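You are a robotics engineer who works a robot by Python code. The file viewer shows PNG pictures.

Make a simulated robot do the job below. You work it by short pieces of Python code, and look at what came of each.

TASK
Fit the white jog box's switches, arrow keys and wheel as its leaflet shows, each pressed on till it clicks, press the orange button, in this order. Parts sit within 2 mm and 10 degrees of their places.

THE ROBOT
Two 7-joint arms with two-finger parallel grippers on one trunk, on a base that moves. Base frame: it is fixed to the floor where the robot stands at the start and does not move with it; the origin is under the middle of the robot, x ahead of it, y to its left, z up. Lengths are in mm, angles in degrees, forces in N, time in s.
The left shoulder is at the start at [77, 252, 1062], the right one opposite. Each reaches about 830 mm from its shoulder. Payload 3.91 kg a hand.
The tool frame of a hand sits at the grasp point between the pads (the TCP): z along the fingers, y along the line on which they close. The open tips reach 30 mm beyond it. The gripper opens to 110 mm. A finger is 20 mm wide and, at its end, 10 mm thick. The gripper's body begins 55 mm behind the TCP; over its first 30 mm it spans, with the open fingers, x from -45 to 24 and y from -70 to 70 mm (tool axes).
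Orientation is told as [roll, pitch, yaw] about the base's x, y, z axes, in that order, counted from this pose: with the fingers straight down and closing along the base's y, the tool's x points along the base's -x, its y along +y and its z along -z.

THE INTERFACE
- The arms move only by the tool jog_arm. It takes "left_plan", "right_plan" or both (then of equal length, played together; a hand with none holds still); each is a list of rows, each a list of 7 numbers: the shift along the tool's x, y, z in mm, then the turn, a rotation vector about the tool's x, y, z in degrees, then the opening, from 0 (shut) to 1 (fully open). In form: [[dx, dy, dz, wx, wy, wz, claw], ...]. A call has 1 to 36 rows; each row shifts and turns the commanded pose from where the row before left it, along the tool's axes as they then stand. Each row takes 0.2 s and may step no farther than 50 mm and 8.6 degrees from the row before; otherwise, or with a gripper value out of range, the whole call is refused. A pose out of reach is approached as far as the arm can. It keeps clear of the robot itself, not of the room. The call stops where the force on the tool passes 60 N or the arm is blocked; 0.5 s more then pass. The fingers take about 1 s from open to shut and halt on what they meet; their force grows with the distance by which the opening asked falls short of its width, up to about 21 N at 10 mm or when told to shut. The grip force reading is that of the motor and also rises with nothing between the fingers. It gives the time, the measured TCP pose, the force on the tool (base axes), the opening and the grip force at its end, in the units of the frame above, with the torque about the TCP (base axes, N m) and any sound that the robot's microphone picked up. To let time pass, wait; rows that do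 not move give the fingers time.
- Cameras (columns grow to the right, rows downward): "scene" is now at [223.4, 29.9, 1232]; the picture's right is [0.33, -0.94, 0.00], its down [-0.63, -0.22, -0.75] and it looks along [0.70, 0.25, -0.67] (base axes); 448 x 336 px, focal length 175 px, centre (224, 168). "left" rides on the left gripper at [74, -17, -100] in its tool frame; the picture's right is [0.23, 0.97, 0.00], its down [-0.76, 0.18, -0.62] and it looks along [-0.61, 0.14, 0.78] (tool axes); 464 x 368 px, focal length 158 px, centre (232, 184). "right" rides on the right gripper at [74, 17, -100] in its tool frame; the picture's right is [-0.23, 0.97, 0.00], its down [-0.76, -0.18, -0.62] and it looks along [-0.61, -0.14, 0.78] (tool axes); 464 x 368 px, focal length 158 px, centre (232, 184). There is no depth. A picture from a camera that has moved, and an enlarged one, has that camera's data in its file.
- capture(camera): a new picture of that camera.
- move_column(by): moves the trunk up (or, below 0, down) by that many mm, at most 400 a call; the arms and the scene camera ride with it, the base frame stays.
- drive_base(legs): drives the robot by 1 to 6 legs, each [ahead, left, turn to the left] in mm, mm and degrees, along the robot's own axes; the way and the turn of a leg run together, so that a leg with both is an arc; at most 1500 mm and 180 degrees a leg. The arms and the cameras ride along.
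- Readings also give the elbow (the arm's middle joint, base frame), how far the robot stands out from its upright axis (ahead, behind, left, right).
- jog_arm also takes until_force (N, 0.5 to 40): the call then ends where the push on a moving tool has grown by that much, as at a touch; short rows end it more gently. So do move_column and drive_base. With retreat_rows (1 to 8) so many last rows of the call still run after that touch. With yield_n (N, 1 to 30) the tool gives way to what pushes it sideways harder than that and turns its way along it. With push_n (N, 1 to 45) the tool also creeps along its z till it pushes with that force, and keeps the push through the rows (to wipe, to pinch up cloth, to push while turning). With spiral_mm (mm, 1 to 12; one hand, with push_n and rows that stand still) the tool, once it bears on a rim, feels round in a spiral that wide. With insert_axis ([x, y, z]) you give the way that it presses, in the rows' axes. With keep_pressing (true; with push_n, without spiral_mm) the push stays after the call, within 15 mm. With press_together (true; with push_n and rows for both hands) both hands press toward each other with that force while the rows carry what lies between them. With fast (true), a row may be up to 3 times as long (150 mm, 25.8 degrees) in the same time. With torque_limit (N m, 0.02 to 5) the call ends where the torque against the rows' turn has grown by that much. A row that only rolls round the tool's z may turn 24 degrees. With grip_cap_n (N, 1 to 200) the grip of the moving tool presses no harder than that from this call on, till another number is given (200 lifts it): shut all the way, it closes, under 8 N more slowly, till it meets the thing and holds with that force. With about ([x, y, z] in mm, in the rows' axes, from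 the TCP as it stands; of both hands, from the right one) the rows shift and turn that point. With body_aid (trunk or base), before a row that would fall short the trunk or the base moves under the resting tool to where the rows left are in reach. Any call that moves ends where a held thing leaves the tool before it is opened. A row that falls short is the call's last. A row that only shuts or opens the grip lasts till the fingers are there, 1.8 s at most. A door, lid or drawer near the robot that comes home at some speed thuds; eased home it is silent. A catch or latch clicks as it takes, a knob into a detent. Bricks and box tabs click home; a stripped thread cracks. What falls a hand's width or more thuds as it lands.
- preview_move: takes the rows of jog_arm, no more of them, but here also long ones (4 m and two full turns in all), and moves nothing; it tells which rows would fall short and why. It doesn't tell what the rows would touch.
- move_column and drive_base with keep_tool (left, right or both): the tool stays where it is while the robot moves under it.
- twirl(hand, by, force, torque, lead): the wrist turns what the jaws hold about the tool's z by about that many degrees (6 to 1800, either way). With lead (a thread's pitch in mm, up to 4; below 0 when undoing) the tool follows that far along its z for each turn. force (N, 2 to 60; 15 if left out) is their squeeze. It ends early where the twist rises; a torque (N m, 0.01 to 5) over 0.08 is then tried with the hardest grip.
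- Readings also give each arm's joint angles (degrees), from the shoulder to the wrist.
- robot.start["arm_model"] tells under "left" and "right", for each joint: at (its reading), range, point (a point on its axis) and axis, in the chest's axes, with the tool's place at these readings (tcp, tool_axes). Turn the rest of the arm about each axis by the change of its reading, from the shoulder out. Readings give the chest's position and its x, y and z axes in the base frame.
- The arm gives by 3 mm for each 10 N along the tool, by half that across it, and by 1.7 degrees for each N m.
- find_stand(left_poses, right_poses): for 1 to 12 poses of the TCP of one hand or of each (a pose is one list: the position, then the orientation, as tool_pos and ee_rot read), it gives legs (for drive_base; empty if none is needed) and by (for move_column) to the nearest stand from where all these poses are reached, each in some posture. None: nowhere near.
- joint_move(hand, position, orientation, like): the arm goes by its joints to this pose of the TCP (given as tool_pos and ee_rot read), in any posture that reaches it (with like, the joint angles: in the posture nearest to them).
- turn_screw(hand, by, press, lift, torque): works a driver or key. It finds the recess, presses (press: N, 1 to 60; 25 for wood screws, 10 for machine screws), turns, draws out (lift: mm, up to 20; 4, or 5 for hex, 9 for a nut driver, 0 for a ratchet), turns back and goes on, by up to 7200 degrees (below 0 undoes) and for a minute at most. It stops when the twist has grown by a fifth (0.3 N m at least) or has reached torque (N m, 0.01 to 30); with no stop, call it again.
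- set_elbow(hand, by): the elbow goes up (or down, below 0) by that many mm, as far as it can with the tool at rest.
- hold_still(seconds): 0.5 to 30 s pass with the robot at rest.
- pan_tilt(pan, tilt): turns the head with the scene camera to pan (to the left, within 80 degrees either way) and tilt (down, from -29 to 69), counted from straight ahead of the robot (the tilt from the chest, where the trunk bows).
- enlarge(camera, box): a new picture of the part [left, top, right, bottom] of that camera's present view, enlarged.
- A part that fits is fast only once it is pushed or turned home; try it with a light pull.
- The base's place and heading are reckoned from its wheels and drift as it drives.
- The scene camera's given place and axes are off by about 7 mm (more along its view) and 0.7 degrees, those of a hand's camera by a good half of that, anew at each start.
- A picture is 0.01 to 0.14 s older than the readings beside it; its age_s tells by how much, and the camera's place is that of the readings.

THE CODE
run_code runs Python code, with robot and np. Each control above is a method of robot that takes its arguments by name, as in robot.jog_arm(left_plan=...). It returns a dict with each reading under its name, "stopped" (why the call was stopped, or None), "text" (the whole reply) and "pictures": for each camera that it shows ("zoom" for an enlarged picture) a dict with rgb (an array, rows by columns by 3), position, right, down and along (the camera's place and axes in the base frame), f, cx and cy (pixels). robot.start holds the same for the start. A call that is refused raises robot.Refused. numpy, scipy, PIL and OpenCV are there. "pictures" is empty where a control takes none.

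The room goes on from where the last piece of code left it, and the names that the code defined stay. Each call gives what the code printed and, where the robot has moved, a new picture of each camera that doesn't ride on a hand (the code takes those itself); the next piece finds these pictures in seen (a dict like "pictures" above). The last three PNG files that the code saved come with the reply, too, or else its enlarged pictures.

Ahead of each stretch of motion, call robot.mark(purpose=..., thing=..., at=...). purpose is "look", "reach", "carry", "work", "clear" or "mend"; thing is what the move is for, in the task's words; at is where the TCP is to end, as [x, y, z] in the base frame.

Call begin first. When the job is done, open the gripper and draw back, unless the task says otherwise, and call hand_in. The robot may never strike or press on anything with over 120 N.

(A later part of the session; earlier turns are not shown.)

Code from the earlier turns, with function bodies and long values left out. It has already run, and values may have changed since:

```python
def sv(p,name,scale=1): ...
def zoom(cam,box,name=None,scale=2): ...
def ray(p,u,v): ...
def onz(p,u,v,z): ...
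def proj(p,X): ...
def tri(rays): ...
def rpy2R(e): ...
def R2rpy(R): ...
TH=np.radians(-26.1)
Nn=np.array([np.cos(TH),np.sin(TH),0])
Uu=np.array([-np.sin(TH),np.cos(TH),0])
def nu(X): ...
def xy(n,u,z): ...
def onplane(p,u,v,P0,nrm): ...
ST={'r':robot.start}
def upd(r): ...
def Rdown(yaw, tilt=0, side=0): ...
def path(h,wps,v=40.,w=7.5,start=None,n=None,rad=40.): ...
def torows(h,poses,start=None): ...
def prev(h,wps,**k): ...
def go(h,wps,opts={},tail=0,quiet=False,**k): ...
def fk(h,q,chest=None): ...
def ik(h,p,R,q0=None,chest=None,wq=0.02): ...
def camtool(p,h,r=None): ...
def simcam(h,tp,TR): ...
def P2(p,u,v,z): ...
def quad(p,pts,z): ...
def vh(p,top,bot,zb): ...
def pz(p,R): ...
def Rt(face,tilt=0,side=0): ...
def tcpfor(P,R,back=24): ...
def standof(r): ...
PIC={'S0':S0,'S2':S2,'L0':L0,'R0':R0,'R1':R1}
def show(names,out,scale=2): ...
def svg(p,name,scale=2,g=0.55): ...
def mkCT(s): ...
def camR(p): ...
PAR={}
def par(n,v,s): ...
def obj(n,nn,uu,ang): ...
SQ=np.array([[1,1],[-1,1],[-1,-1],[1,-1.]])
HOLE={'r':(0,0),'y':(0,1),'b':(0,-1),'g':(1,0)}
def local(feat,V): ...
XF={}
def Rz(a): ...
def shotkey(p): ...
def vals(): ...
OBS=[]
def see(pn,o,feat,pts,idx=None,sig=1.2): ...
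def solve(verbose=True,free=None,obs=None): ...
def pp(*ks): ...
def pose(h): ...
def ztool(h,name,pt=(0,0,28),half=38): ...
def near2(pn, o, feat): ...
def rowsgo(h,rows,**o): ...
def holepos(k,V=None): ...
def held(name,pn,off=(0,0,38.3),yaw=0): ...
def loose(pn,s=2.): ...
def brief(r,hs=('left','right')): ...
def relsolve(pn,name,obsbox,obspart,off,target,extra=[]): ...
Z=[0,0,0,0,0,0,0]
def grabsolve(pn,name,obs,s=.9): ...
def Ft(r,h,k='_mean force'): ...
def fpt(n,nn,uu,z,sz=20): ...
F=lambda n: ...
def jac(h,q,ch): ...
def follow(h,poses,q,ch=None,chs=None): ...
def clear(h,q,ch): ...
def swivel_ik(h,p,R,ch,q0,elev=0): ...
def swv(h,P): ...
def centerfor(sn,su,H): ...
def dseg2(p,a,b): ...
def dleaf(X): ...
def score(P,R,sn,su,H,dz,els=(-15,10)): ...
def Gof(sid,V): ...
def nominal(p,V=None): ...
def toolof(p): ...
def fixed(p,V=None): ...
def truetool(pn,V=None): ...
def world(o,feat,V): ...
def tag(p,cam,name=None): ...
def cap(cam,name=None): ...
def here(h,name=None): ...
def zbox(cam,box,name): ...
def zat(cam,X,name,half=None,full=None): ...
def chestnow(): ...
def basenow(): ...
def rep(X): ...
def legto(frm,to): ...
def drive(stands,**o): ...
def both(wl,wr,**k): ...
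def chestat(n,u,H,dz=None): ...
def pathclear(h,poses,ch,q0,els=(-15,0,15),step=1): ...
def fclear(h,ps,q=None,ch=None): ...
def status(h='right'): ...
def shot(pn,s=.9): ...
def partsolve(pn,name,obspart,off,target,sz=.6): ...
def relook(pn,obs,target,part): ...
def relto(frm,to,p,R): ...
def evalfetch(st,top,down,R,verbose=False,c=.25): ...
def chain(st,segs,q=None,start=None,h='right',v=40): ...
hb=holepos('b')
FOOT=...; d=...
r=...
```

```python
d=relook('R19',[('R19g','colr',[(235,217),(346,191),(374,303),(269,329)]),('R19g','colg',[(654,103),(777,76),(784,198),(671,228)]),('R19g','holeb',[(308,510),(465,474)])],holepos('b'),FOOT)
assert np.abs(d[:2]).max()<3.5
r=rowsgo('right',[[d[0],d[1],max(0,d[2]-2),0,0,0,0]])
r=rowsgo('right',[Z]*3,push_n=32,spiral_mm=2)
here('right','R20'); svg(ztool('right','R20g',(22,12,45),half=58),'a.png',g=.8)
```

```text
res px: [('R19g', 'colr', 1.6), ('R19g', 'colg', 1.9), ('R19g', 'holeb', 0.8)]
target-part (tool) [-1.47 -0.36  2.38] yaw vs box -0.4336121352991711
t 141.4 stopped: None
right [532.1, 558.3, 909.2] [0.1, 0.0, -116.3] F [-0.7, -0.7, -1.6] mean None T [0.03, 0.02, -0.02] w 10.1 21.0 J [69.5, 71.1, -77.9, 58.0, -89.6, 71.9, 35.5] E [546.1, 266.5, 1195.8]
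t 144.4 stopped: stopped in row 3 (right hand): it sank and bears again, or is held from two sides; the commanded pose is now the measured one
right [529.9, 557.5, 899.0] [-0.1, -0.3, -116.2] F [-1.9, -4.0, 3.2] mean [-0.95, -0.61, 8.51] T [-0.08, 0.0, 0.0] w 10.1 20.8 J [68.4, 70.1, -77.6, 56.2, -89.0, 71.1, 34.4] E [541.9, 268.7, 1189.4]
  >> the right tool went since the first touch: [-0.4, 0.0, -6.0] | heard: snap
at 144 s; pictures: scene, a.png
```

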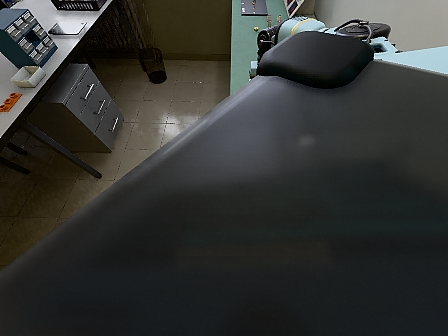

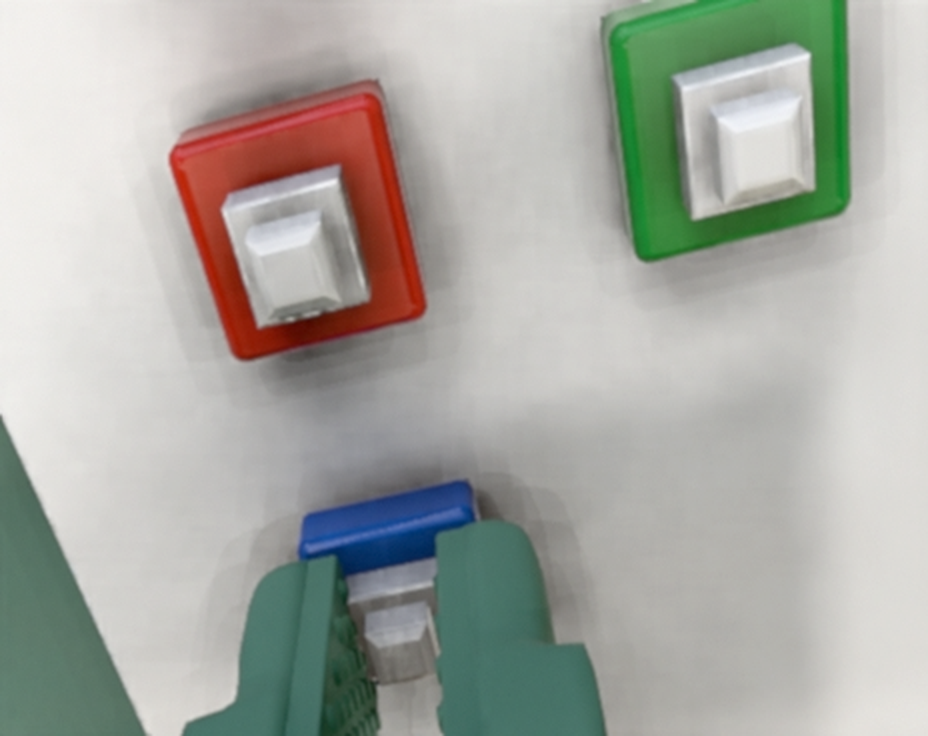

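```python
robot.mark(purpose='clear',thing='blue switch',at=rep(hb+[0,0,70]))
r=rowsgo('right',[[0,0,1.5,0,0,0,.145],[0,0,-6,0,0,0,.145],[0,0,-12,0,0,0,.16],[0,0,-14,0,0,0,.2]])
here('right','R21'); svg(ztool('right','R21g',(22,12,58),half=58),'a.png',g=.8)
svg(zat('right',xy(171,420,868),'R21s',20),'c.png',g=1)
assert not r.get('heard')
v=PAR['bkey'][0]; kc=np.array([v[0],v[1],0]); Rk=Rdown(v[2]+90); print(nu(kc),R2rpy(Rk)[2]-np.degrees(TH))
tp,R=pose('right')
wps=[(tp+[0,0,90]+Nn*20,None,.3),(xy(320,400,1175),Rk,.38),(xy(520,258,1160),Rk,.38)]
ps=path('right',wps,v=46); q=fclear('right',ps); r=prev('right',wps,v=46)
if 'short' not in r['text']:
    robot.mark(purpose='reach',thing='blue arrow key',at=rep(kc+[0,0,853]))
    r=go('right',wps,v=46); status()
    g=cap('right','R22'); svg(zat('right',kc+[0,0,831],'R22k',25,g),'b.png',g=.8)
```

```text
t 145.7 stopped: None
right [532.3, 560.8, 927.6] [-0.1, -0.2, -116.2] F [0.5, -0.7, 0.2] mean None T [0.0, 0.02, 0.02] w 22.1 0.1 J [71.0, 72.0, -76.6, 58.7, -90.2, 74.7, 35.5] E [551.6, 262.0, 1201.3]
[525.36 227.07   0.  ] -88.90088701705437
leaf [114, 114, 115, 112, 112, 116, 114, 100, 76, 45, 26, 34, 61, 83, 90] tip 
wall [269, 258, 243, 218, 191, 168, 149, 133, 115, 94, 78, 67, 49, 32, 26] cuff 
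end [ 92. 136. -74.  87. -86. 102.  -0.] [ 495.  -43. 1285.] err 0.2 swivel -6
15 rows: every row is in reach
t 149.2 stopped: None
right [785.2, 192.9, 1160.8] [-0.1, 0.0, -114.9] F [0.3, -0.1, -0.4] mean None T [0.0, -0.01, -0.02] w 41.6 0.0 J [86.1, 137.3, -75.3, 86.6, -81.2, 96.8, -0.8] E [629.3, -69.4, 1312.5]
TCP [ 520.3  258.3 1161.5] face -88.6 leaf 90 tip wall 27 cuff elbow [ 493.  -44. 1310.] swivel 1
at 149 s; pictures: scene, a.png, c.png, b.png
```

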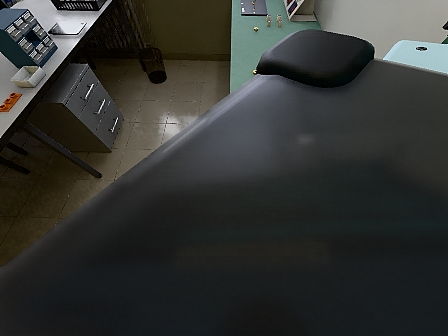

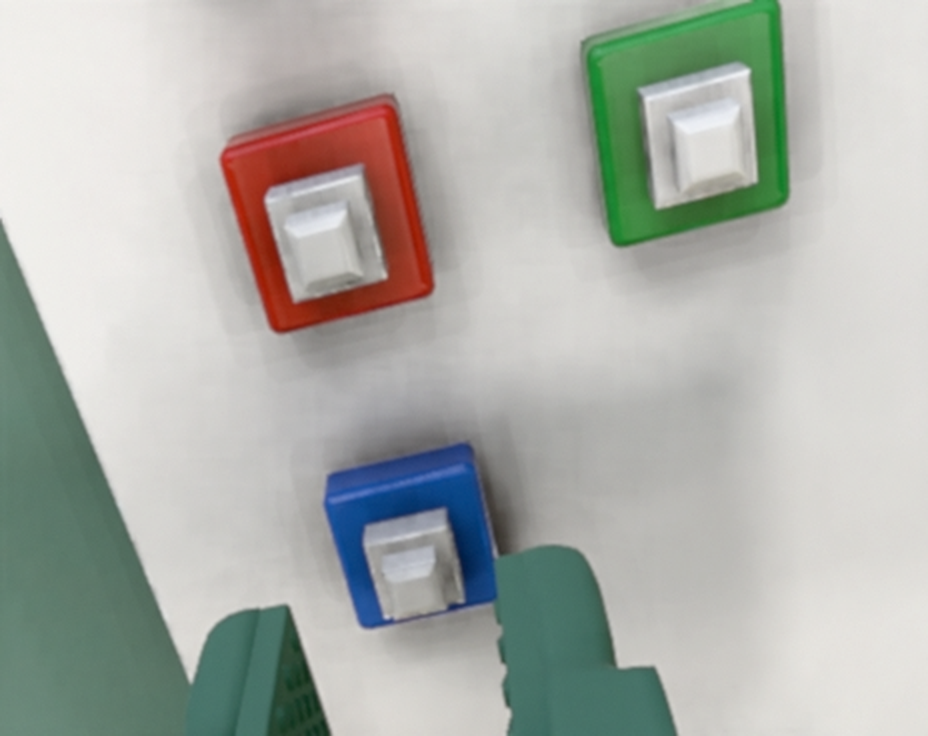

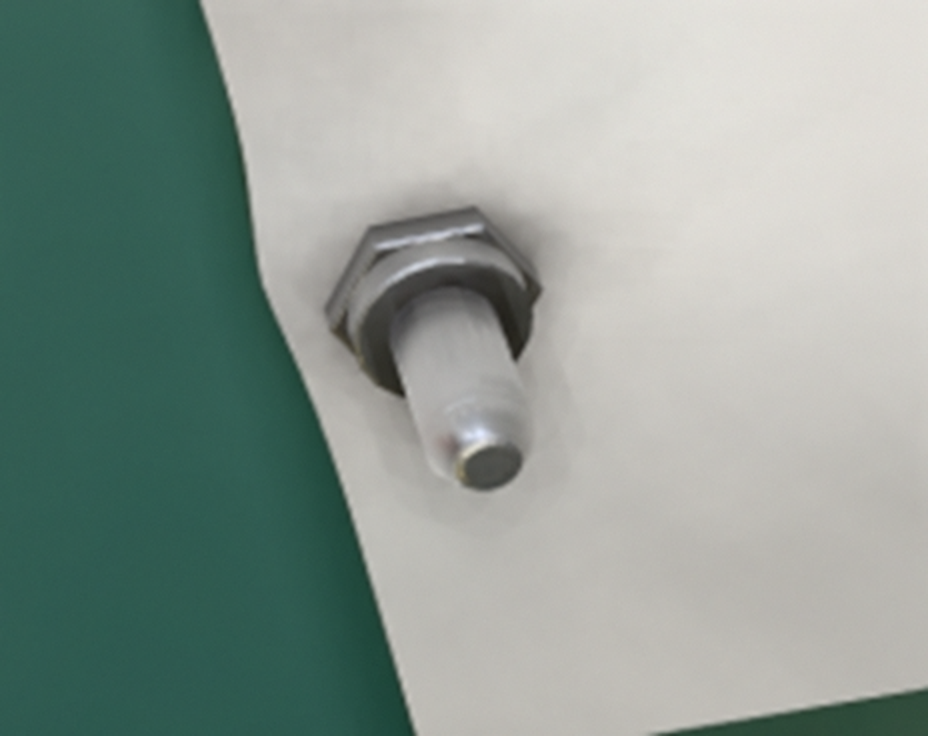

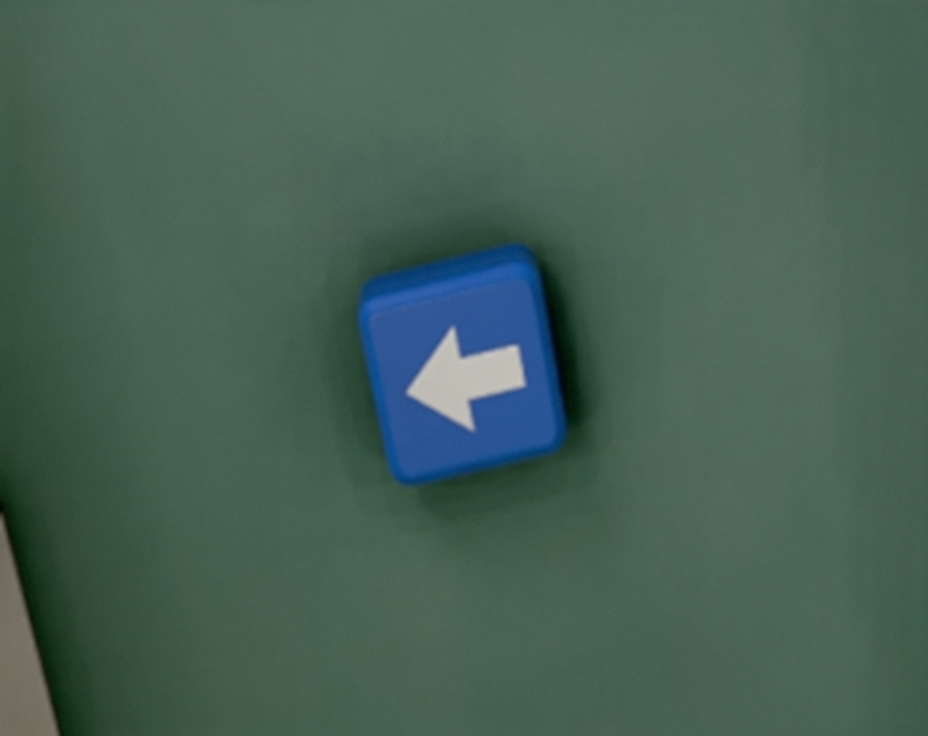

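```python
shot('R22'); see('R22k','bkey','arrow',[(405,392),(454,324),(475,433),(518,344),(526,385)],sig=1.5)
shot('R21'); see('R21g','box','colr',[(263,200),(363,178),(387,278),(295,304)],sig=2);see('R21g','box','colg',[(642,97),(750,72),(758,183),(656,210)],sig=2);see('R21g','box','colb',[(363,545),(451,526),(466,601),(385,620)],sig=2)
solve(4); pp('arrow')
v=PAR['bkey'][0]; zt=PAR['zt'][0][0]; tg=np.array([v[0],v[1],zt+7+30]); Rk=Rdown(v[2]+90)
wps=[(xy(523,258,1050),Rk,.38),(tg+[0,0,50]+Uu*3,Rk,.38),(tg,Rk,.38)]
ps=path('right',wps,v=32); q=fclear('right',ps); r=prev('right',wps,v=32)
C=[clear('right',x[0],chestnow()) for x in follow('right',ps,ST['r']['right_joint angles'],chestnow())]
if 'short' not in r['text'] and min(min(c[0][0],c[1][0]) for c in C)>12:
    r=go('right',wps,v=32); status()
    tp,R=here('right','R23'); print(R.T@(tg-tp))
    svg(ztool('right','R23g',(0,0,30),half=42),'a.png',g=.8)
```

```text
res px: [('R22k', 'arrow', 1.1), ('R21g', 'colr', 1.6), ('R21g', 'colg', 1.6), ('R21g', 'colb', 2.0)]
arrow [ 8.1  -0.1   6.9  -8.23  2.73 11.95] +- [0.42 0.42 0.08 0.41 0.08 0.32]
leaf [89, 85, 84, 60, 44, 45, 45, 59, 59, 48, 44, 43] cuff 
wall [26, 25, 24, 23, 23, 22, 22, 22, 22, 23, 24, 24] cuff 
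end [ 111.  137. -125.   83.  -97.   63.   -2.] [ 492.  -46. 1187.] err 0.1 swivel 14
12 rows: every row is in reach
t 152.1 stopped: None
right [777.5, 157.3, 857.3] [-0.1, -0.1, -115.3] F [-0.1, 0.5, -0.1] mean None T [0.0, -0.02, -0.01] w 41.6 0.1 J [110.8, 137.1, -124.7, 82.3, -95.9, 62.9, -2.0] E [625.7, -69.6, 1190.0]
TCP [526.4 225.8 857.2] face -89.0 leaf 43 cuff wall 24 cuff elbow [ 491.  -45. 1189.] swivel 15
[ 1.23 -1.08  0.3 ]
at 152 s; pictures: scene, a.png
```

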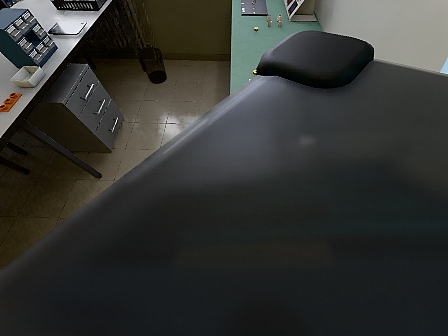

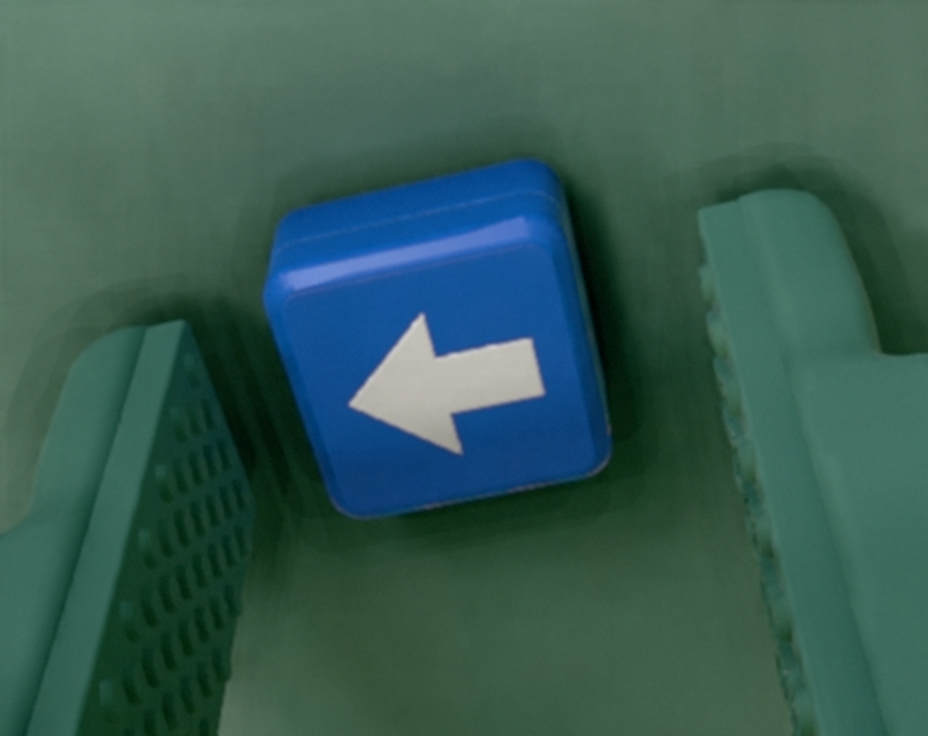

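```python
c=grabsolve('R23','bkey',[('R23g','arrow',[(347,404),(423,311),(463,456),(531,337),(545,394)])])
V=vals(); v=V['bkey']; kc=np.array([v[0],v[1],V['zt'][0]]); p=fixed(PIC['R23g'])
print('edges',[ (Rz(v[2]).T@(onz(p,u/2,w/2,kc[2]+10.5)-kc)).round(2) for u,w in[(295,400),(592,325),(480,502)]],'bottom near',(Rz(v[2]).T@(onz(p,400/2,184/2,kc[2]+.3)-kc)).round(2))
tp,R=truetool('R23'); dy=(v[2]-R2rpy(R)[2]+45)%90-45
assert np.abs(c[:2]).max()<4 and 34<c[2]<41
r=rowsgo('right',[[c[0],c[1],c[2]-32.5,0,0,-dy,.3],[0,0,0,0,0,0,.3],[0,0,0,0,0,0,0]])
tp,R=here('right','R24'); svg(ztool('right','R24g',(0,0,30),half=42),'a.png',g=.8)
assert 21<r['right_grip_width']<29
robot.mark(purpose='carry',thing='blue arrow key',at=rep(holepos('b')+[0,0,45]))
V=vals(); hb=holepos('b'); Rb=Rdown(V['box'][2])
wps=[(tp+[0,0,50]+Uu*3,None,0),(xy(523,258,1050),None,0),(xy(515,262,1175),None,0),(xy(330,400,1175),Rt(-50),0),(hb+[0,0,150],Rb,0),(hb+[0,0,32.5+22+14],Rb,0)]
ps=path('right',wps,v=40); q=fclear('right',ps); r=prev('right',wps,v=40)
if 'short' not in r['text']:
    r=go('right',wps,v=40); status()
    g=cap('right','R25'); sv(g,'c.png',2)
    svg(ztool('right','R25g',(5,14,45),half=58),'b.png',g=.8)
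```

```text
res px: [('R22k', 'arrow', 1.1), ('R23g', 'arrow', 0.9)]
tool [777.07 159.54 857.14] [  -0.07   -0.02 -115.11] part base in tool [ 1.42 -1.52 37.25] part yaw 154.7214566491438 tool yaw diff -0.16916080551084178
edges [array([12.58, -0.63, 10.5 ]), array([-13.1,  -1.9,  10.5]), array([-0.29, 12.95, 10.5 ])] bottom near [  0.58 -12.95   0.3 ]
t 153.3 stopped: None
right [775.7, 159.6, 852.0] [-0.2, -0.1, -115.9] F [-0.1, -0.8, 0.0] mean [0.07, -0.23, -0.49] T [-0.02, -0.02, 0.0] w 24.4 21.5 J [112.3, 136.8, -125.6, 81.4, -97.0, 63.2, -1.3] E [629.7, -68.0, 1182.4]
leaf [43, 49, 62, 49, 45, 46, 68, 82, 82, 71, 48, 34, 38, 57, 80, 98, 112, 123, 116, 111, 111, 114, 112, 110, 110] tip 
wall [24, 23, 22, 22, 22, 23, 25, 27, 32, 47, 67, 76, 87, 103, 120, 134, 148, 164, 184, 206, 232, 253, 263, 269, 271] cuff 
end [ 65.  72. -69.  59. -93.  76. -55.] [ 279.  217. 1193.] err 0.1 swivel 5
25 rows: every row is in reach
t 158.8 stopped: None
right [529.7, 558.3, 928.0] [0.0, 0.1, -25.6] F [0.3, 0.1, -0.1] mean None T [0.0, -0.04, 0.03] w 24.6 20.5 J [65.7, 72.2, -68.8, 60.4, -93.2, 76.1, -54.2] E [551.4, 261.7, 1193.8]
TCP [127.7 474.6 928.2] face 0.7 leaf 109 elbow wall 271 elbow elbow [ 279.  218. 1193.] swivel 5
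at 159 s; pictures: scene, a.png, c.png, b.png
```

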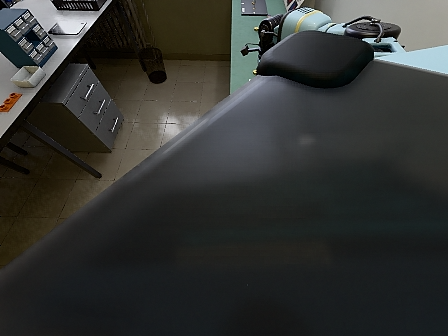

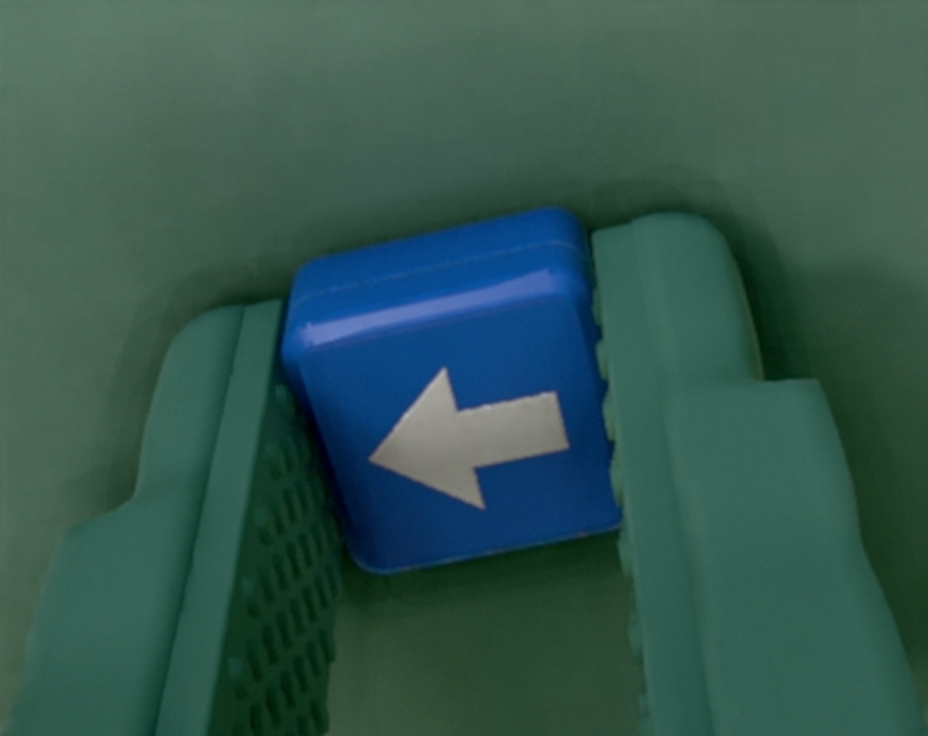

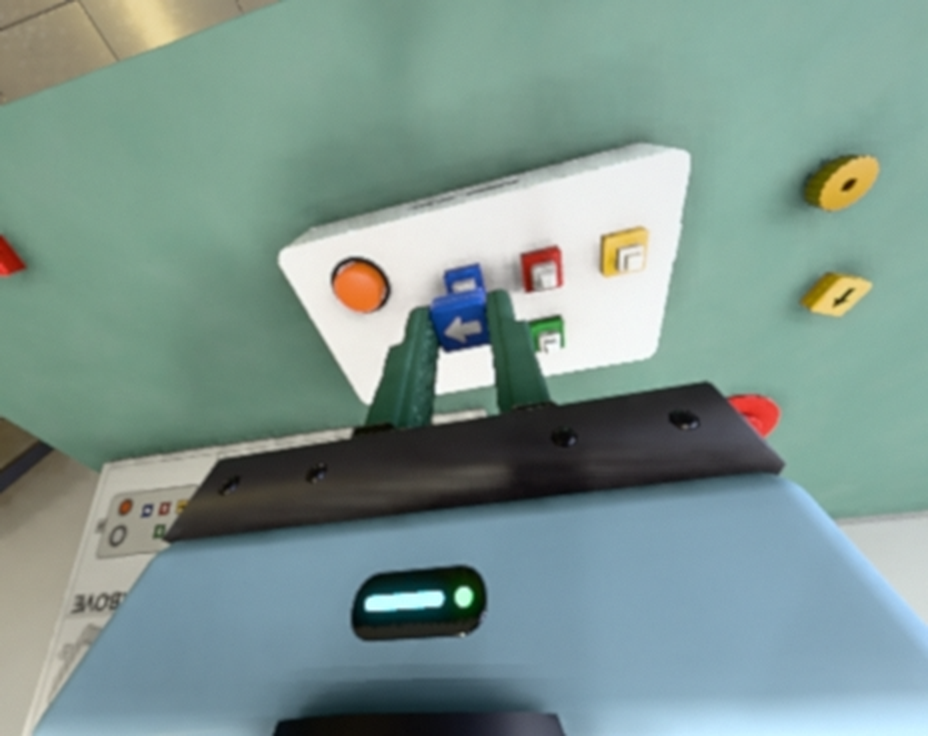

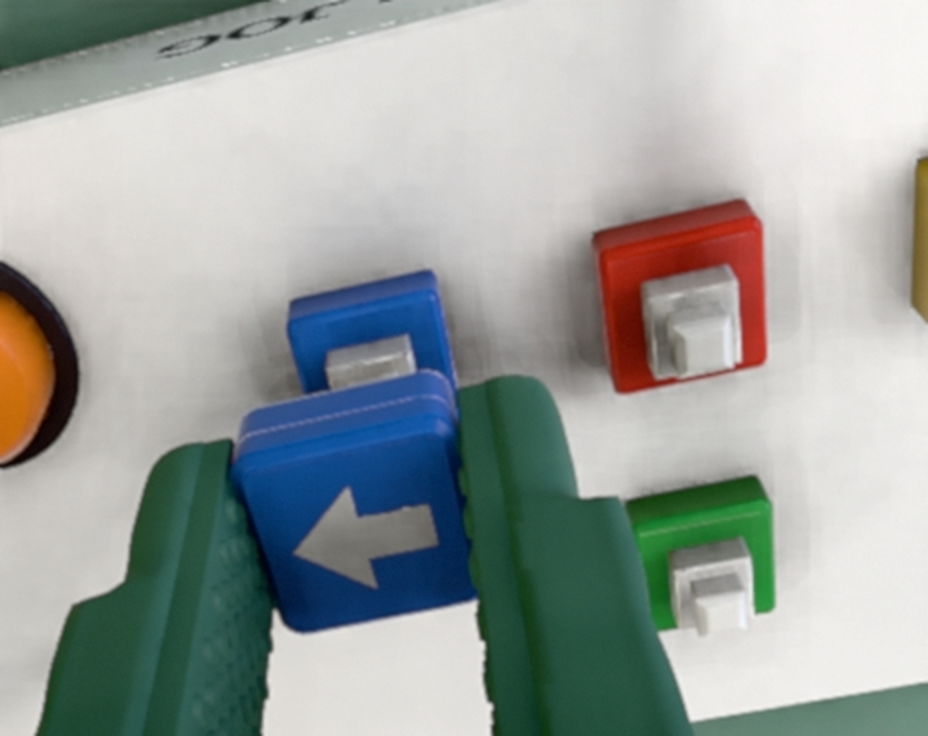

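```python
g=PIC['R25']
svg(zbox('right',[200,120,290,191],'R25a'),'a.png',g=.9)
svg(zbox('right',[255,105,335,168],'R25b'),'b.png',g=1)
```

```text
at 159 s; pictures: a.png, b.png
```

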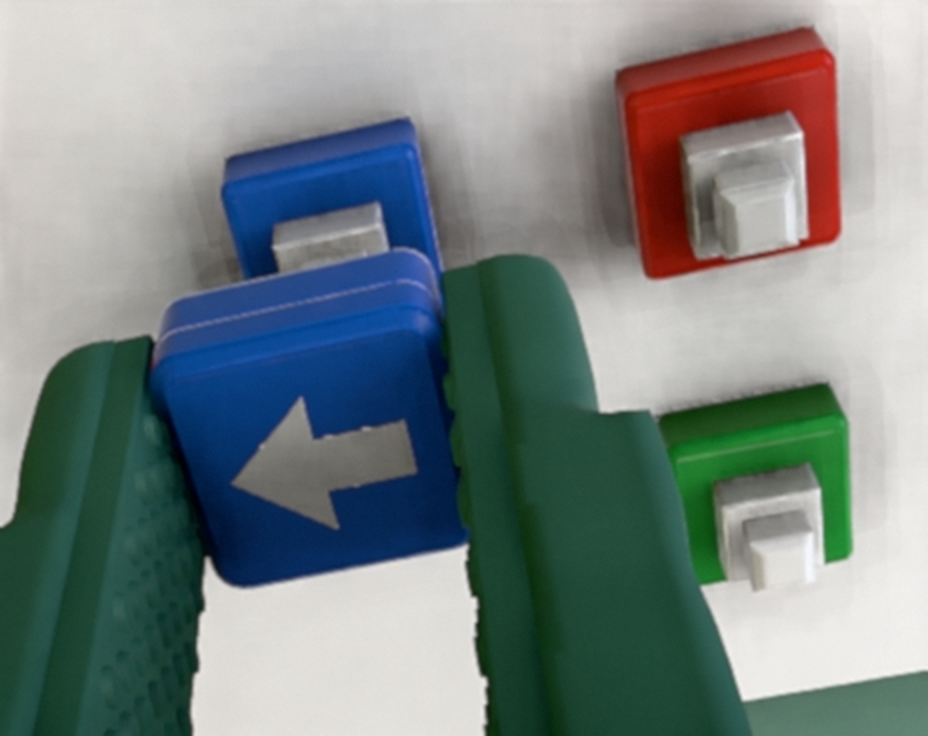

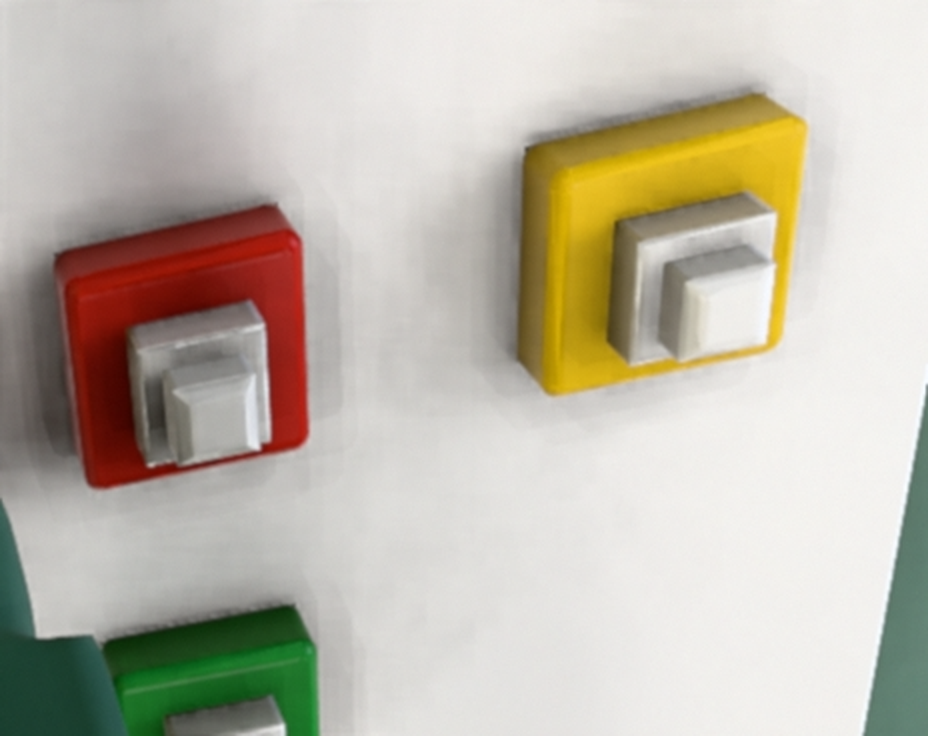

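```python
for k_ in 'yrbg':
    XF['cb'+k_]=(lambda k_: lambda V: np.c_[SQ*V['collar'][0]+np.array(HOLE[k_])*V['boxd'][0],[V['boxd'][2]+V['d_seat'][0]-V['d_foot'][1]]*4])(k_)
a=PAR['arrow'][0].copy(); a[[0,1,3]]+=.26; PAR['arrow']=[a,a.copy(),np.array([.03,.1,.1,.03,.1,.3])]
def front2(pn,o,feat):
    # the two corners on the camera's side (tool +x), left to right in the picture
    p=fixed(PIC[pn]); W=world(o,feat,vals()); x=toolof(PIC[pn])[1][:,0]; I=np.argsort(-(W@x))[:2]; return sorted(I,key=lambda i:proj(p,W[i])[0])
near2=front2
def seeall(obs,o='box',sig=1.6):
    for a in obs: see(a[0],o,a[1],a[2],idx=near2(a[0],o,a[1]) if len(a[2])==2 else None,sig=sig)
shot('R25')
seeall([('R25a','cbb',[(273,224),(380,201)]),('R25a','colb',[(271,249),(385,224)]),('R25a','cbr',[(680,137),(792,111)]),('R25a','colr',[(686,162),(805,135),(808,238),(698,260)]),
        ('R25a','cbg',[(713,483),(809,463)]),('R25a','colg',[(717,511),(822,488),(825,561),(727,582)]),('R25b','coly',[(636,241),(777,212),(629,364)]),('R25b','cby',[(613,221),(748,191),(607,342)])])
solve(8); pp('d_seat','d_foot','collar','cam_right')
def keysolve(pn,name,zp,pts,off,target,yaw):
    tp,R=truetool(pn); X=tp+R@np.array(off,float); par(name,[X[0],X[1],R2rpy(R)[2]+yaw,X[2],0,0],[2,2,1,.5,.6,.6])
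    see(zp,name,'arrow',pts)
    solve(True,free=[name],obs=[o for o in OBS if o[1]==name]); v=PAR[name][0]; fo=np.array([v[0],v[1],v[3]])
    OBS[:]=[o for o in OBS if o[1]!=name]; del PAR[name]
    dy=(v[2]-PAR['box'][0][2]+45)%90-45
    print('tool',tp,R2rpy(R),'key base in tool',R.T@(fo-tp),'arrow in box frame',(v[2]-PAR['box'][0][2])%360,'tilt',v[4:],'\n target-part (tool axes)',R.T@(target-fo))
    return R.T@(target-fo),R.T@(fo-tp),dy
def stemtop(k): return holepos(k)+[0,0,PAR['d_seat'][0][0]+6.5]
d,KEY,dy=keysolve('R25','bkeyH','R25a',[(230,484),(302,394),(339,531),(406,419),(417,472)],(0,0,32.5),stemtop('b'),-90)
```

```text
res px: [('R25a', 'cbb', 1.1), ('R25a', 'colb', 2.3), ('R25a', 'cbr', 0.9), ('R25a', 'colr', 2.4), ('R25a', 'cbg', 1.0), ('R25a', 'colg', 3.1), ('R25b', 'coly', 1.4), ('R25b', 'cby', 1.1)]
d_seat [15.04] +- [0.29]
d_foot [8.99 5.56] +- [0.05 0.1 ]
collar [ 5.53 21.52] +- [0.02 0.16]
cam_right [ 0.97  1.79 -0.31 -0.2   0.05  0.09] +- [0.21 0.27 0.6  0.08 0.07 0.07]
res px: [('R25a', 'arrow', 1.1)]
tool [528.21 558.95 928.17] [ -0.02   0.16 -25.41] key base in tool [-1.19  0.   32.39] arrow in box frame 270.32071710433627 tilt [ 0.16 -0.07] 
 target-part (tool axes) [ 0.14  1.72 15.6 ]
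at 159 s; pictures: none, as the robot has not moved
```

```python
r=rowsgo('right',[[d[0],d[1],7,0,0,dy,0],[0,0,6,0,0,0,0]])
here('right','R26'); svg(zbox('right',[205,118,305,197],'R26a'),'a.png',g=.9)
```

```text
t 159.6 stopped: None
right [531.7, 559.9, 914.2] [0.0, 0.1, -25.8] F [-0.8, -0.1, 0.6] mean None T [-0.01, 0.03, -0.01] w 24.6 20.8 J [64.7, 70.7, -68.9, 57.8, -93.0, 74.7, -55.4] E [546.1, 265.9, 1186.8]
at 160 s; pictures: scene, a.png
```

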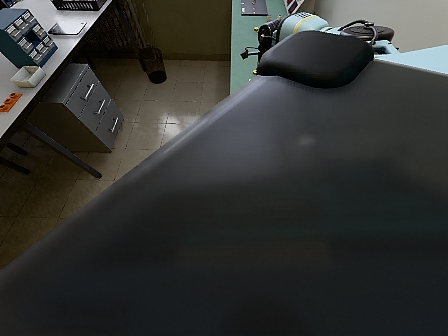

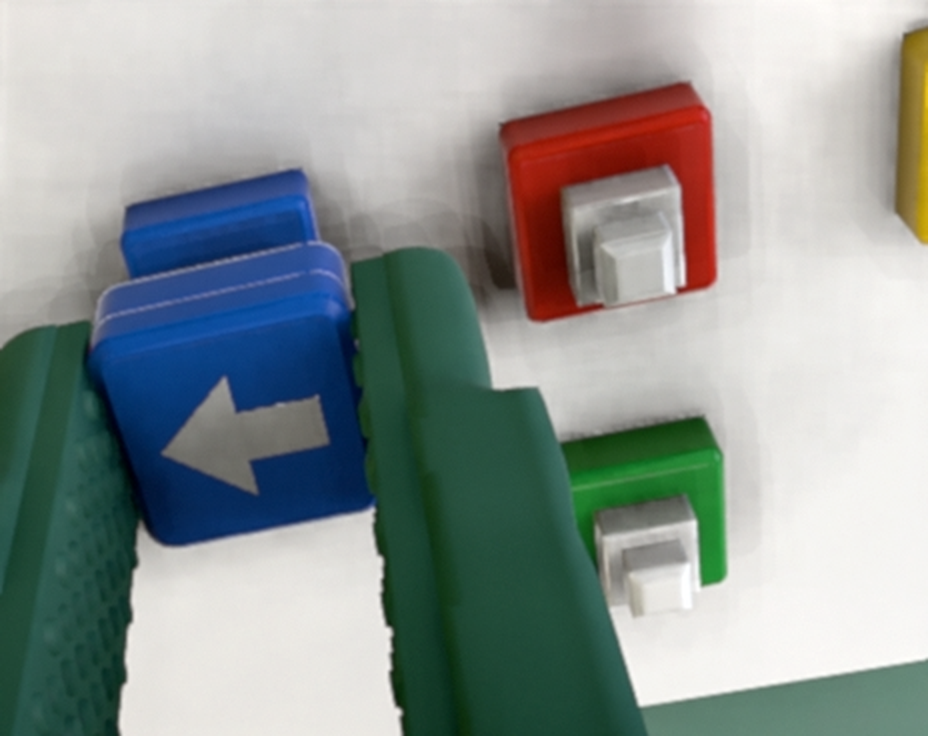

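```python
d=relook('R26',[('R26a','cbr',[(561,187),(668,164)]),('R26a','colr',[(567,211),(682,186),(686,287),(579,308)]),('R26a','cbg',[(593,513),(686,493)]),('R26a','colg',[(597,543),(698,519),(700,589),(608,606)]),('R26a','holeb',[(124,205),(303,169)]),('R26a','holer',[(499,124),(691,81)])],stemtop('b'),KEY)
assert np.abs(d[:2]).max()<2.5
robot.mark(purpose='work',thing='blue arrow key',at=rep(hb+[0,0,45]))
r=rowsgo('right',[[d[0],d[1],max(0,d[2]-1),0,0,0,0]]+[[0,0,2,0,0,0,0]]*6+[Z,Z],until_force=6)
tp,R=here('right','R27'); print('key base above collar top',(tp+R@KEY)[2]-(stemtop('b')[2]-6.5))
svg(zbox('right',[205,118,305,197],'R27a'),'a.png',g=.9)
```

```text
res px: [('R26a', 'cbr', 0.6), ('R26a', 'colr', 1.0), ('R26a', 'cbg', 1.0), ('R26a', 'colg', 2.7), ('R26a', 'holeb', 1.0), ('R26a', 'holer', 1.2)]
target-part (tool) [ 1.05 -1.02  1.53] yaw vs box 0.16658478568074742
t 161.9 stopped: stopped in row 9 (right hand): the force on the tool changed by as much as was asked; the commanded pose now lies on the row's line, as far along as the tool got
right [530.2, 561.0, 904.0] [-0.3, -0.1, -25.5] F [-0.6, -2.4, 1.0] mean [2.1, -1.61, 6.17] T [-0.11, 0.03, 0.01] w 24.6 21.2 J [63.9, 69.7, -69.1, 56.3, -92.9, 73.7, -56.1] E [541.7, 266.2, 1182.4]
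  >> heard: snap, pop
key base above collar top -1.5891603197732138
at 162 s; pictures: scene, a.png
```

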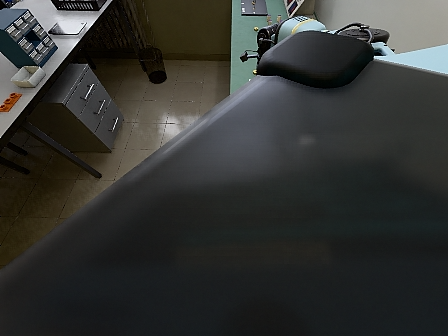

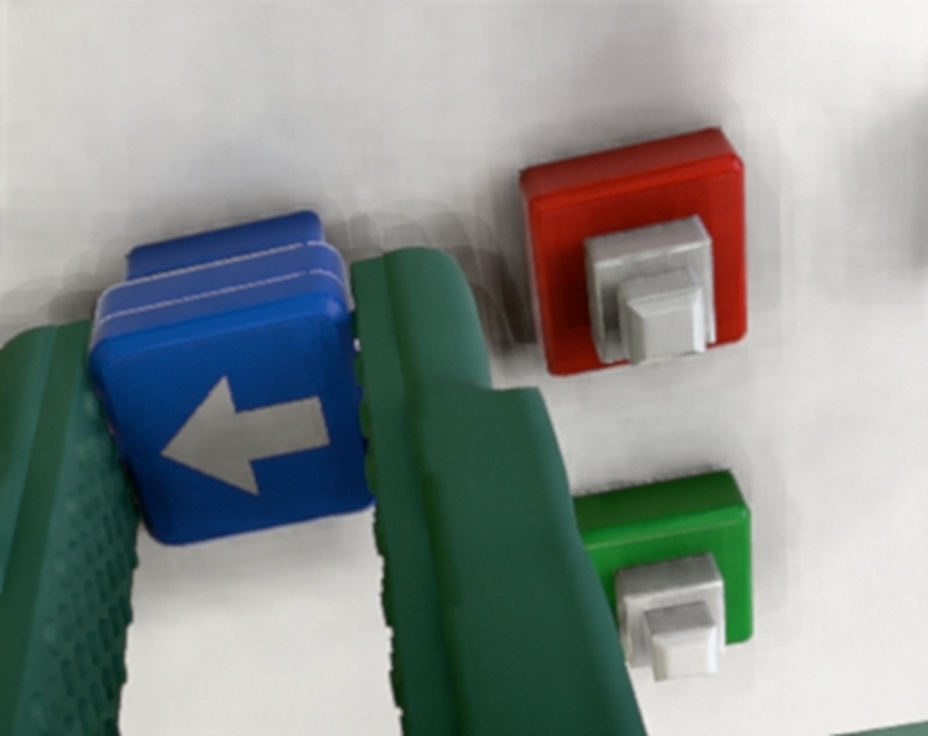

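```python
robot.mark(purpose='mend',thing='blue arrow key',at=rep(hb+[0,0,45]))
r=rowsgo('right',[[0,0,-2.5,0,0,0,0]]*3+[Z,Z])
here('right','R28'); svg(zbox('right',[205,118,305,197],'R28a'),'a.png',g=.9)
```

```text
t 162.9 stopped: None
right [529.5, 560.0, 910.7] [-0.3, -0.2, -25.5] F [0.7, -3.3, -0.5] mean [0.26, -2.14, -1.13] T [-0.12, -0.02, 0.04] w 24.6 20.6 J [64.4, 70.1, -68.9, 57.1, -93.1, 74.5, -55.6] E [542.4, 263.0, 1185.2]
at 163 s; pictures: scene, a.png
```

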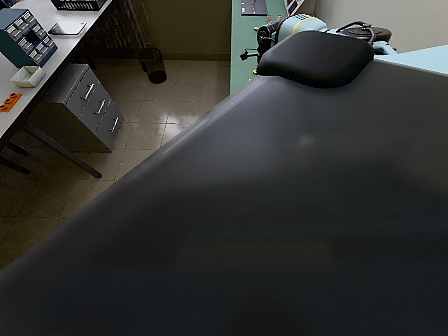

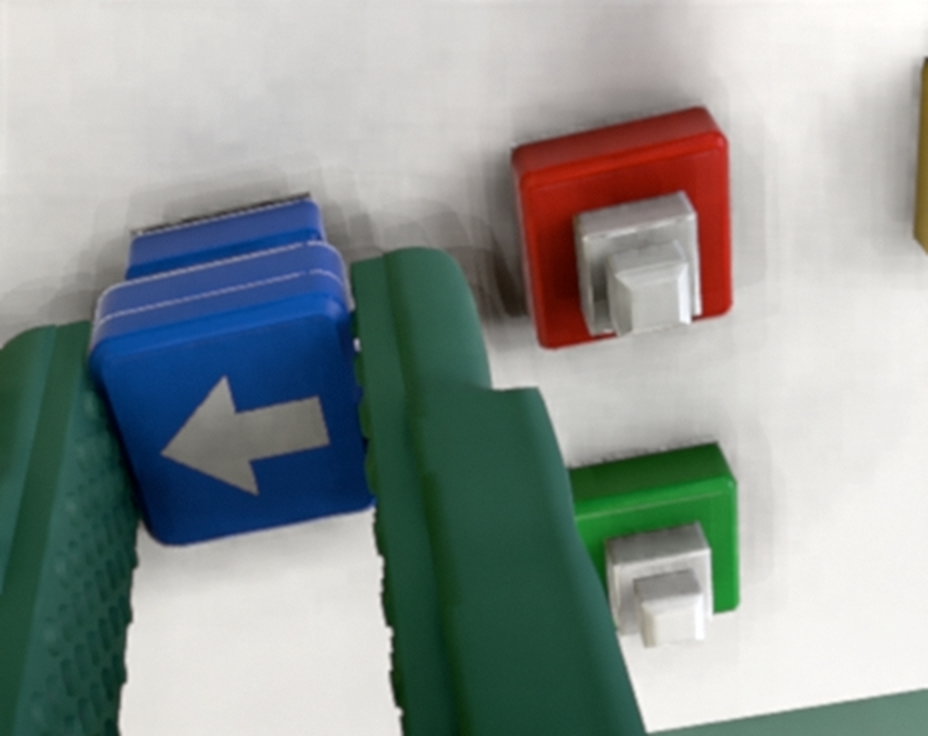

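```python
r=rowsgo('right',[[0,0,2.5,0,0,0,0],[0,0,0,0,0,0,.31],[-.6,0,-7,0,0,0,.31],[-.6,0,-7,0,0,0,.31],[0,0,0,0,0,0,.04]])
here('right','R29'); svg(zbox('right',[205,118,305,197],'R29a'),'a.png',g=.9)
r=rowsgo('right',[[0,0,4,0,0,0,.04]]*5+[[0,0,0,0,0,0,.04]]*3); print(Ft(r,'right'))
here('right','R30'); svg(zbox('right',[205,118,305,197],'R30a'),'b.png',g=.9)
```

```text
t 164.7 stopped: None
right [531.5, 560.0, 921.0] [-0.2, -0.1, -25.5] F [-0.5, -0.3, 0.6] mean None T [-0.03, 0.0, -0.03] w 4.9 0.1 J [65.2, 71.2, -68.5, 58.5, -93.3, 75.8, -55.3] E [549.2, 261.9, 1191.6]
t 166.4 stopped: None
right [531.4, 559.2, 914.9] [-0.1, 0.1, -25.9] F [-1.4, -3.5, 26.0] mean [-0.49, -3.0, 25.67] T [-0.14, 0.03, 0.0] w 5.0 0.9 J [64.3, 70.3, -68.5, 56.9, -93.0, 74.7, -55.9] E [546.8, 265.2, 1185.1]
[ -0.82  -2.96 -25.67]
at 166 s; pictures: scene, a.png, b.png
```

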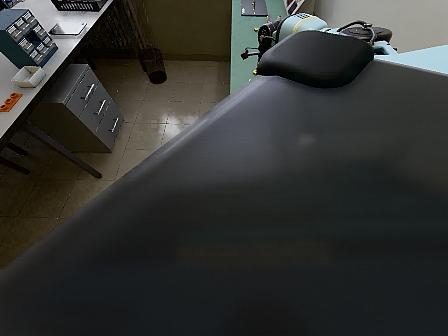

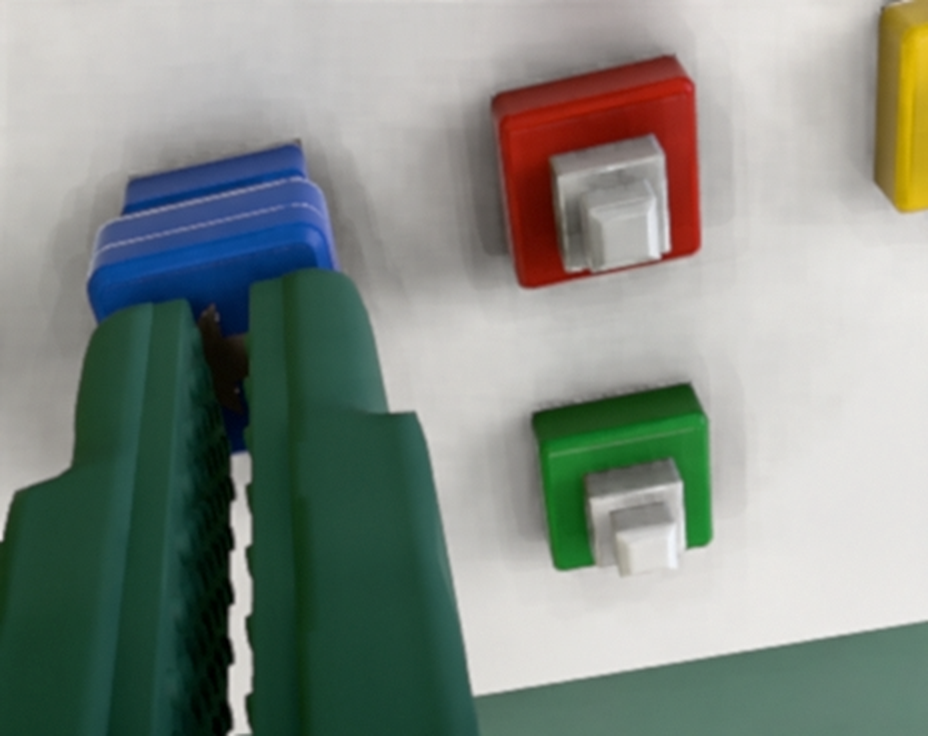

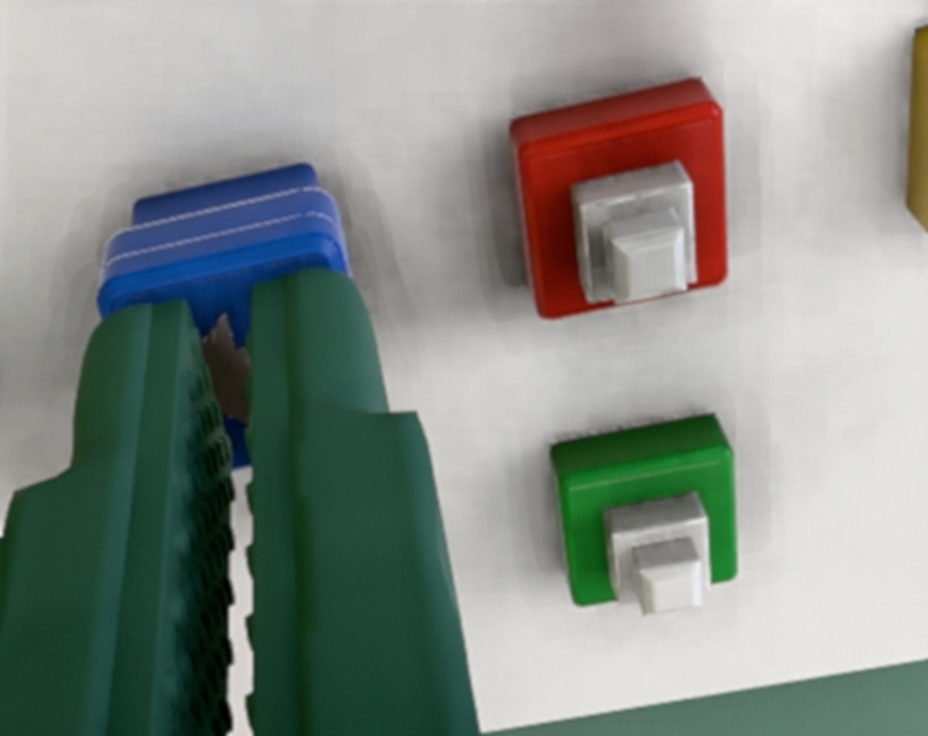

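```python
r=rowsgo('right',[[0,-.5,2.6,0,0,0,.04]]*2+[[0,0,0,0,0,0,.04]]*3); print(Ft(r,'right'))
```

```text
t 167.5 stopped: None
right [531.4, 559.2, 914.8] [0.3, 0.3, -26.0] F [0.4, -2.3, 35.4] mean [0.15, -2.47, 34.83] T [-0.12, 0.03, 0.01] w 5.0 0.1 J [64.1, 70.3, -68.4, 57.0, -93.0, 74.4, -55.8] E [546.8, 265.2, 1185.1]
[ -1.04  -1.97 -34.85]
at 168 s; pictures: scene
```

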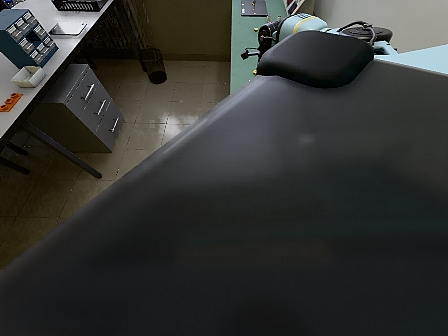

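```python
c=.04
r=rowsgo('right',[[0,0,-10,0,0,0,c],[0,0,-11,0,0,0,c],[0,0,-3,0,0,0,.31],[.4,0,6,0,0,0,.31],[.4,0,6,0,0,0,.31],[0,0,0,0,0,0,.31]])
here('right','R31'); svg(zbox('right',[205,118,305,197],'R31a'),'a.png',g=.9)
```

```text
t 169.5 stopped: None
right [528.9, 561.0, 907.7] [0.1, 0.1, -26.0] F [-0.7, -0.3, 0.9] mean None T [0.02, -0.05, 0.03] w 34.2 0.0 J [63.7, 70.1, -68.4, 57.4, -93.3, 74.0, -55.2] E [546.6, 263.9, 1182.5]
  >> heard: snap
at 170 s; pictures: scene, a.png
```

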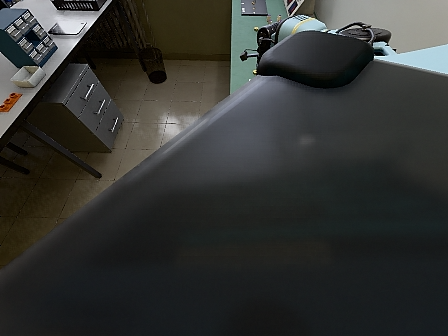

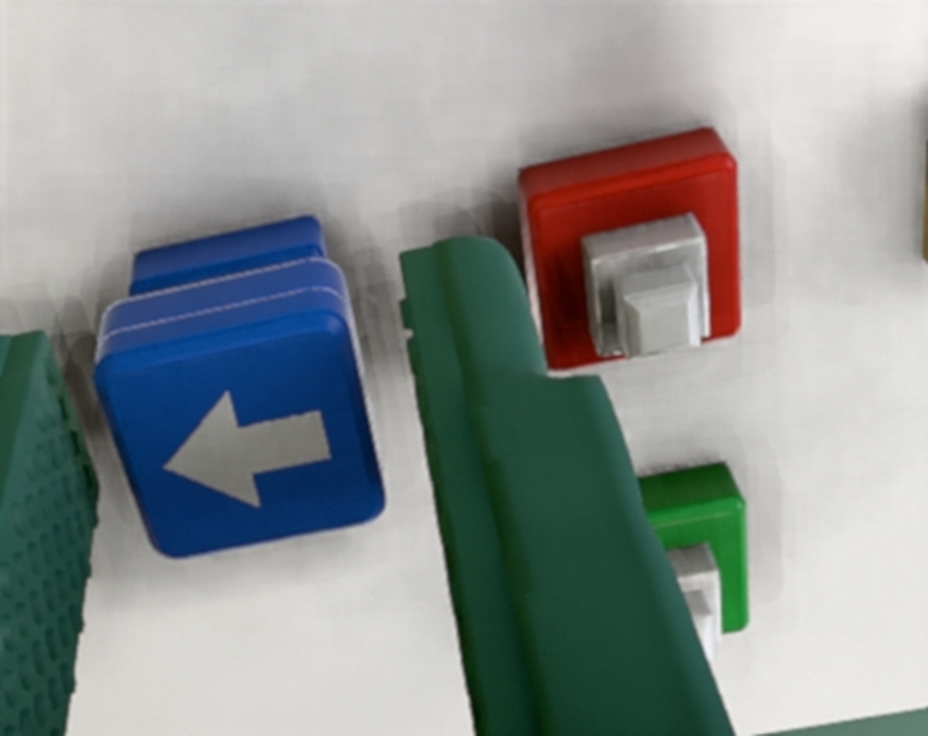

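```python
v=PAR['wheelcap'][0]; wc=np.array([v[0],v[1],0]); print(nu(wc),v[3]-PAR['zt'][0][0])
tgw=wc+[0,0,PAR['zt'][0][0]+30+10]; Rw=Rt(-60)
for st in [(-170,-190,80),(-150,-220,85),(-200,-170,80),(-120,-250,95),(-200,-170,95)]:
    w=evalfetch(st,xy(515,30,1150),[xy(524,40,1030),tgw+[0,0,50],tgw],Rw,c=.52); print(nu(w[1][0]).round(0))
```

```text
[527.95  48.36   0.  ] 16.83890187308191
(-170, -190, 80) leaf 45 rail wall 20 rail err 0.2 0.1 minJ4 70 [ 59.  78. -79.  70. -88.  61. -49.] [ 410. -197. 1196.]
[ 166.  415. 1150.]
(-150, -220, 85) leaf 45 rail wall 20 rail err 0.2 0.1 minJ4 74 [ 60.  82. -83.  74. -86.  58. -45.] [ 433. -197. 1211.]
[ 191.  399. 1150.]
(-200, -170, 80) leaf 39 cuff wall 20 rail err 0.2 0.1 minJ4 64 [ 59.  78. -80.  64. -84.  61. -57.] [ 380. -179. 1197.]
[ 199.  431. 1150.]
(-120, -250, 95) leaf 45 rail wall 20 rail err 0.2 0.1 minJ4 83 [ 65.  94. -98.  83. -82.  49. -39.] [ 463. -180. 1247.]
[ 265.  358. 1150.]
(-200, -170, 95) leaf 36 cuff wall 20 rail err 0.2 0.1 minJ4 73 [  75.   99. -115.   73.  -67.   46.  -61.] [ 385. -134. 1254.]
[ 378.  358. 1150.]
at 170 s; pictures: none, as the robot has not moved
```

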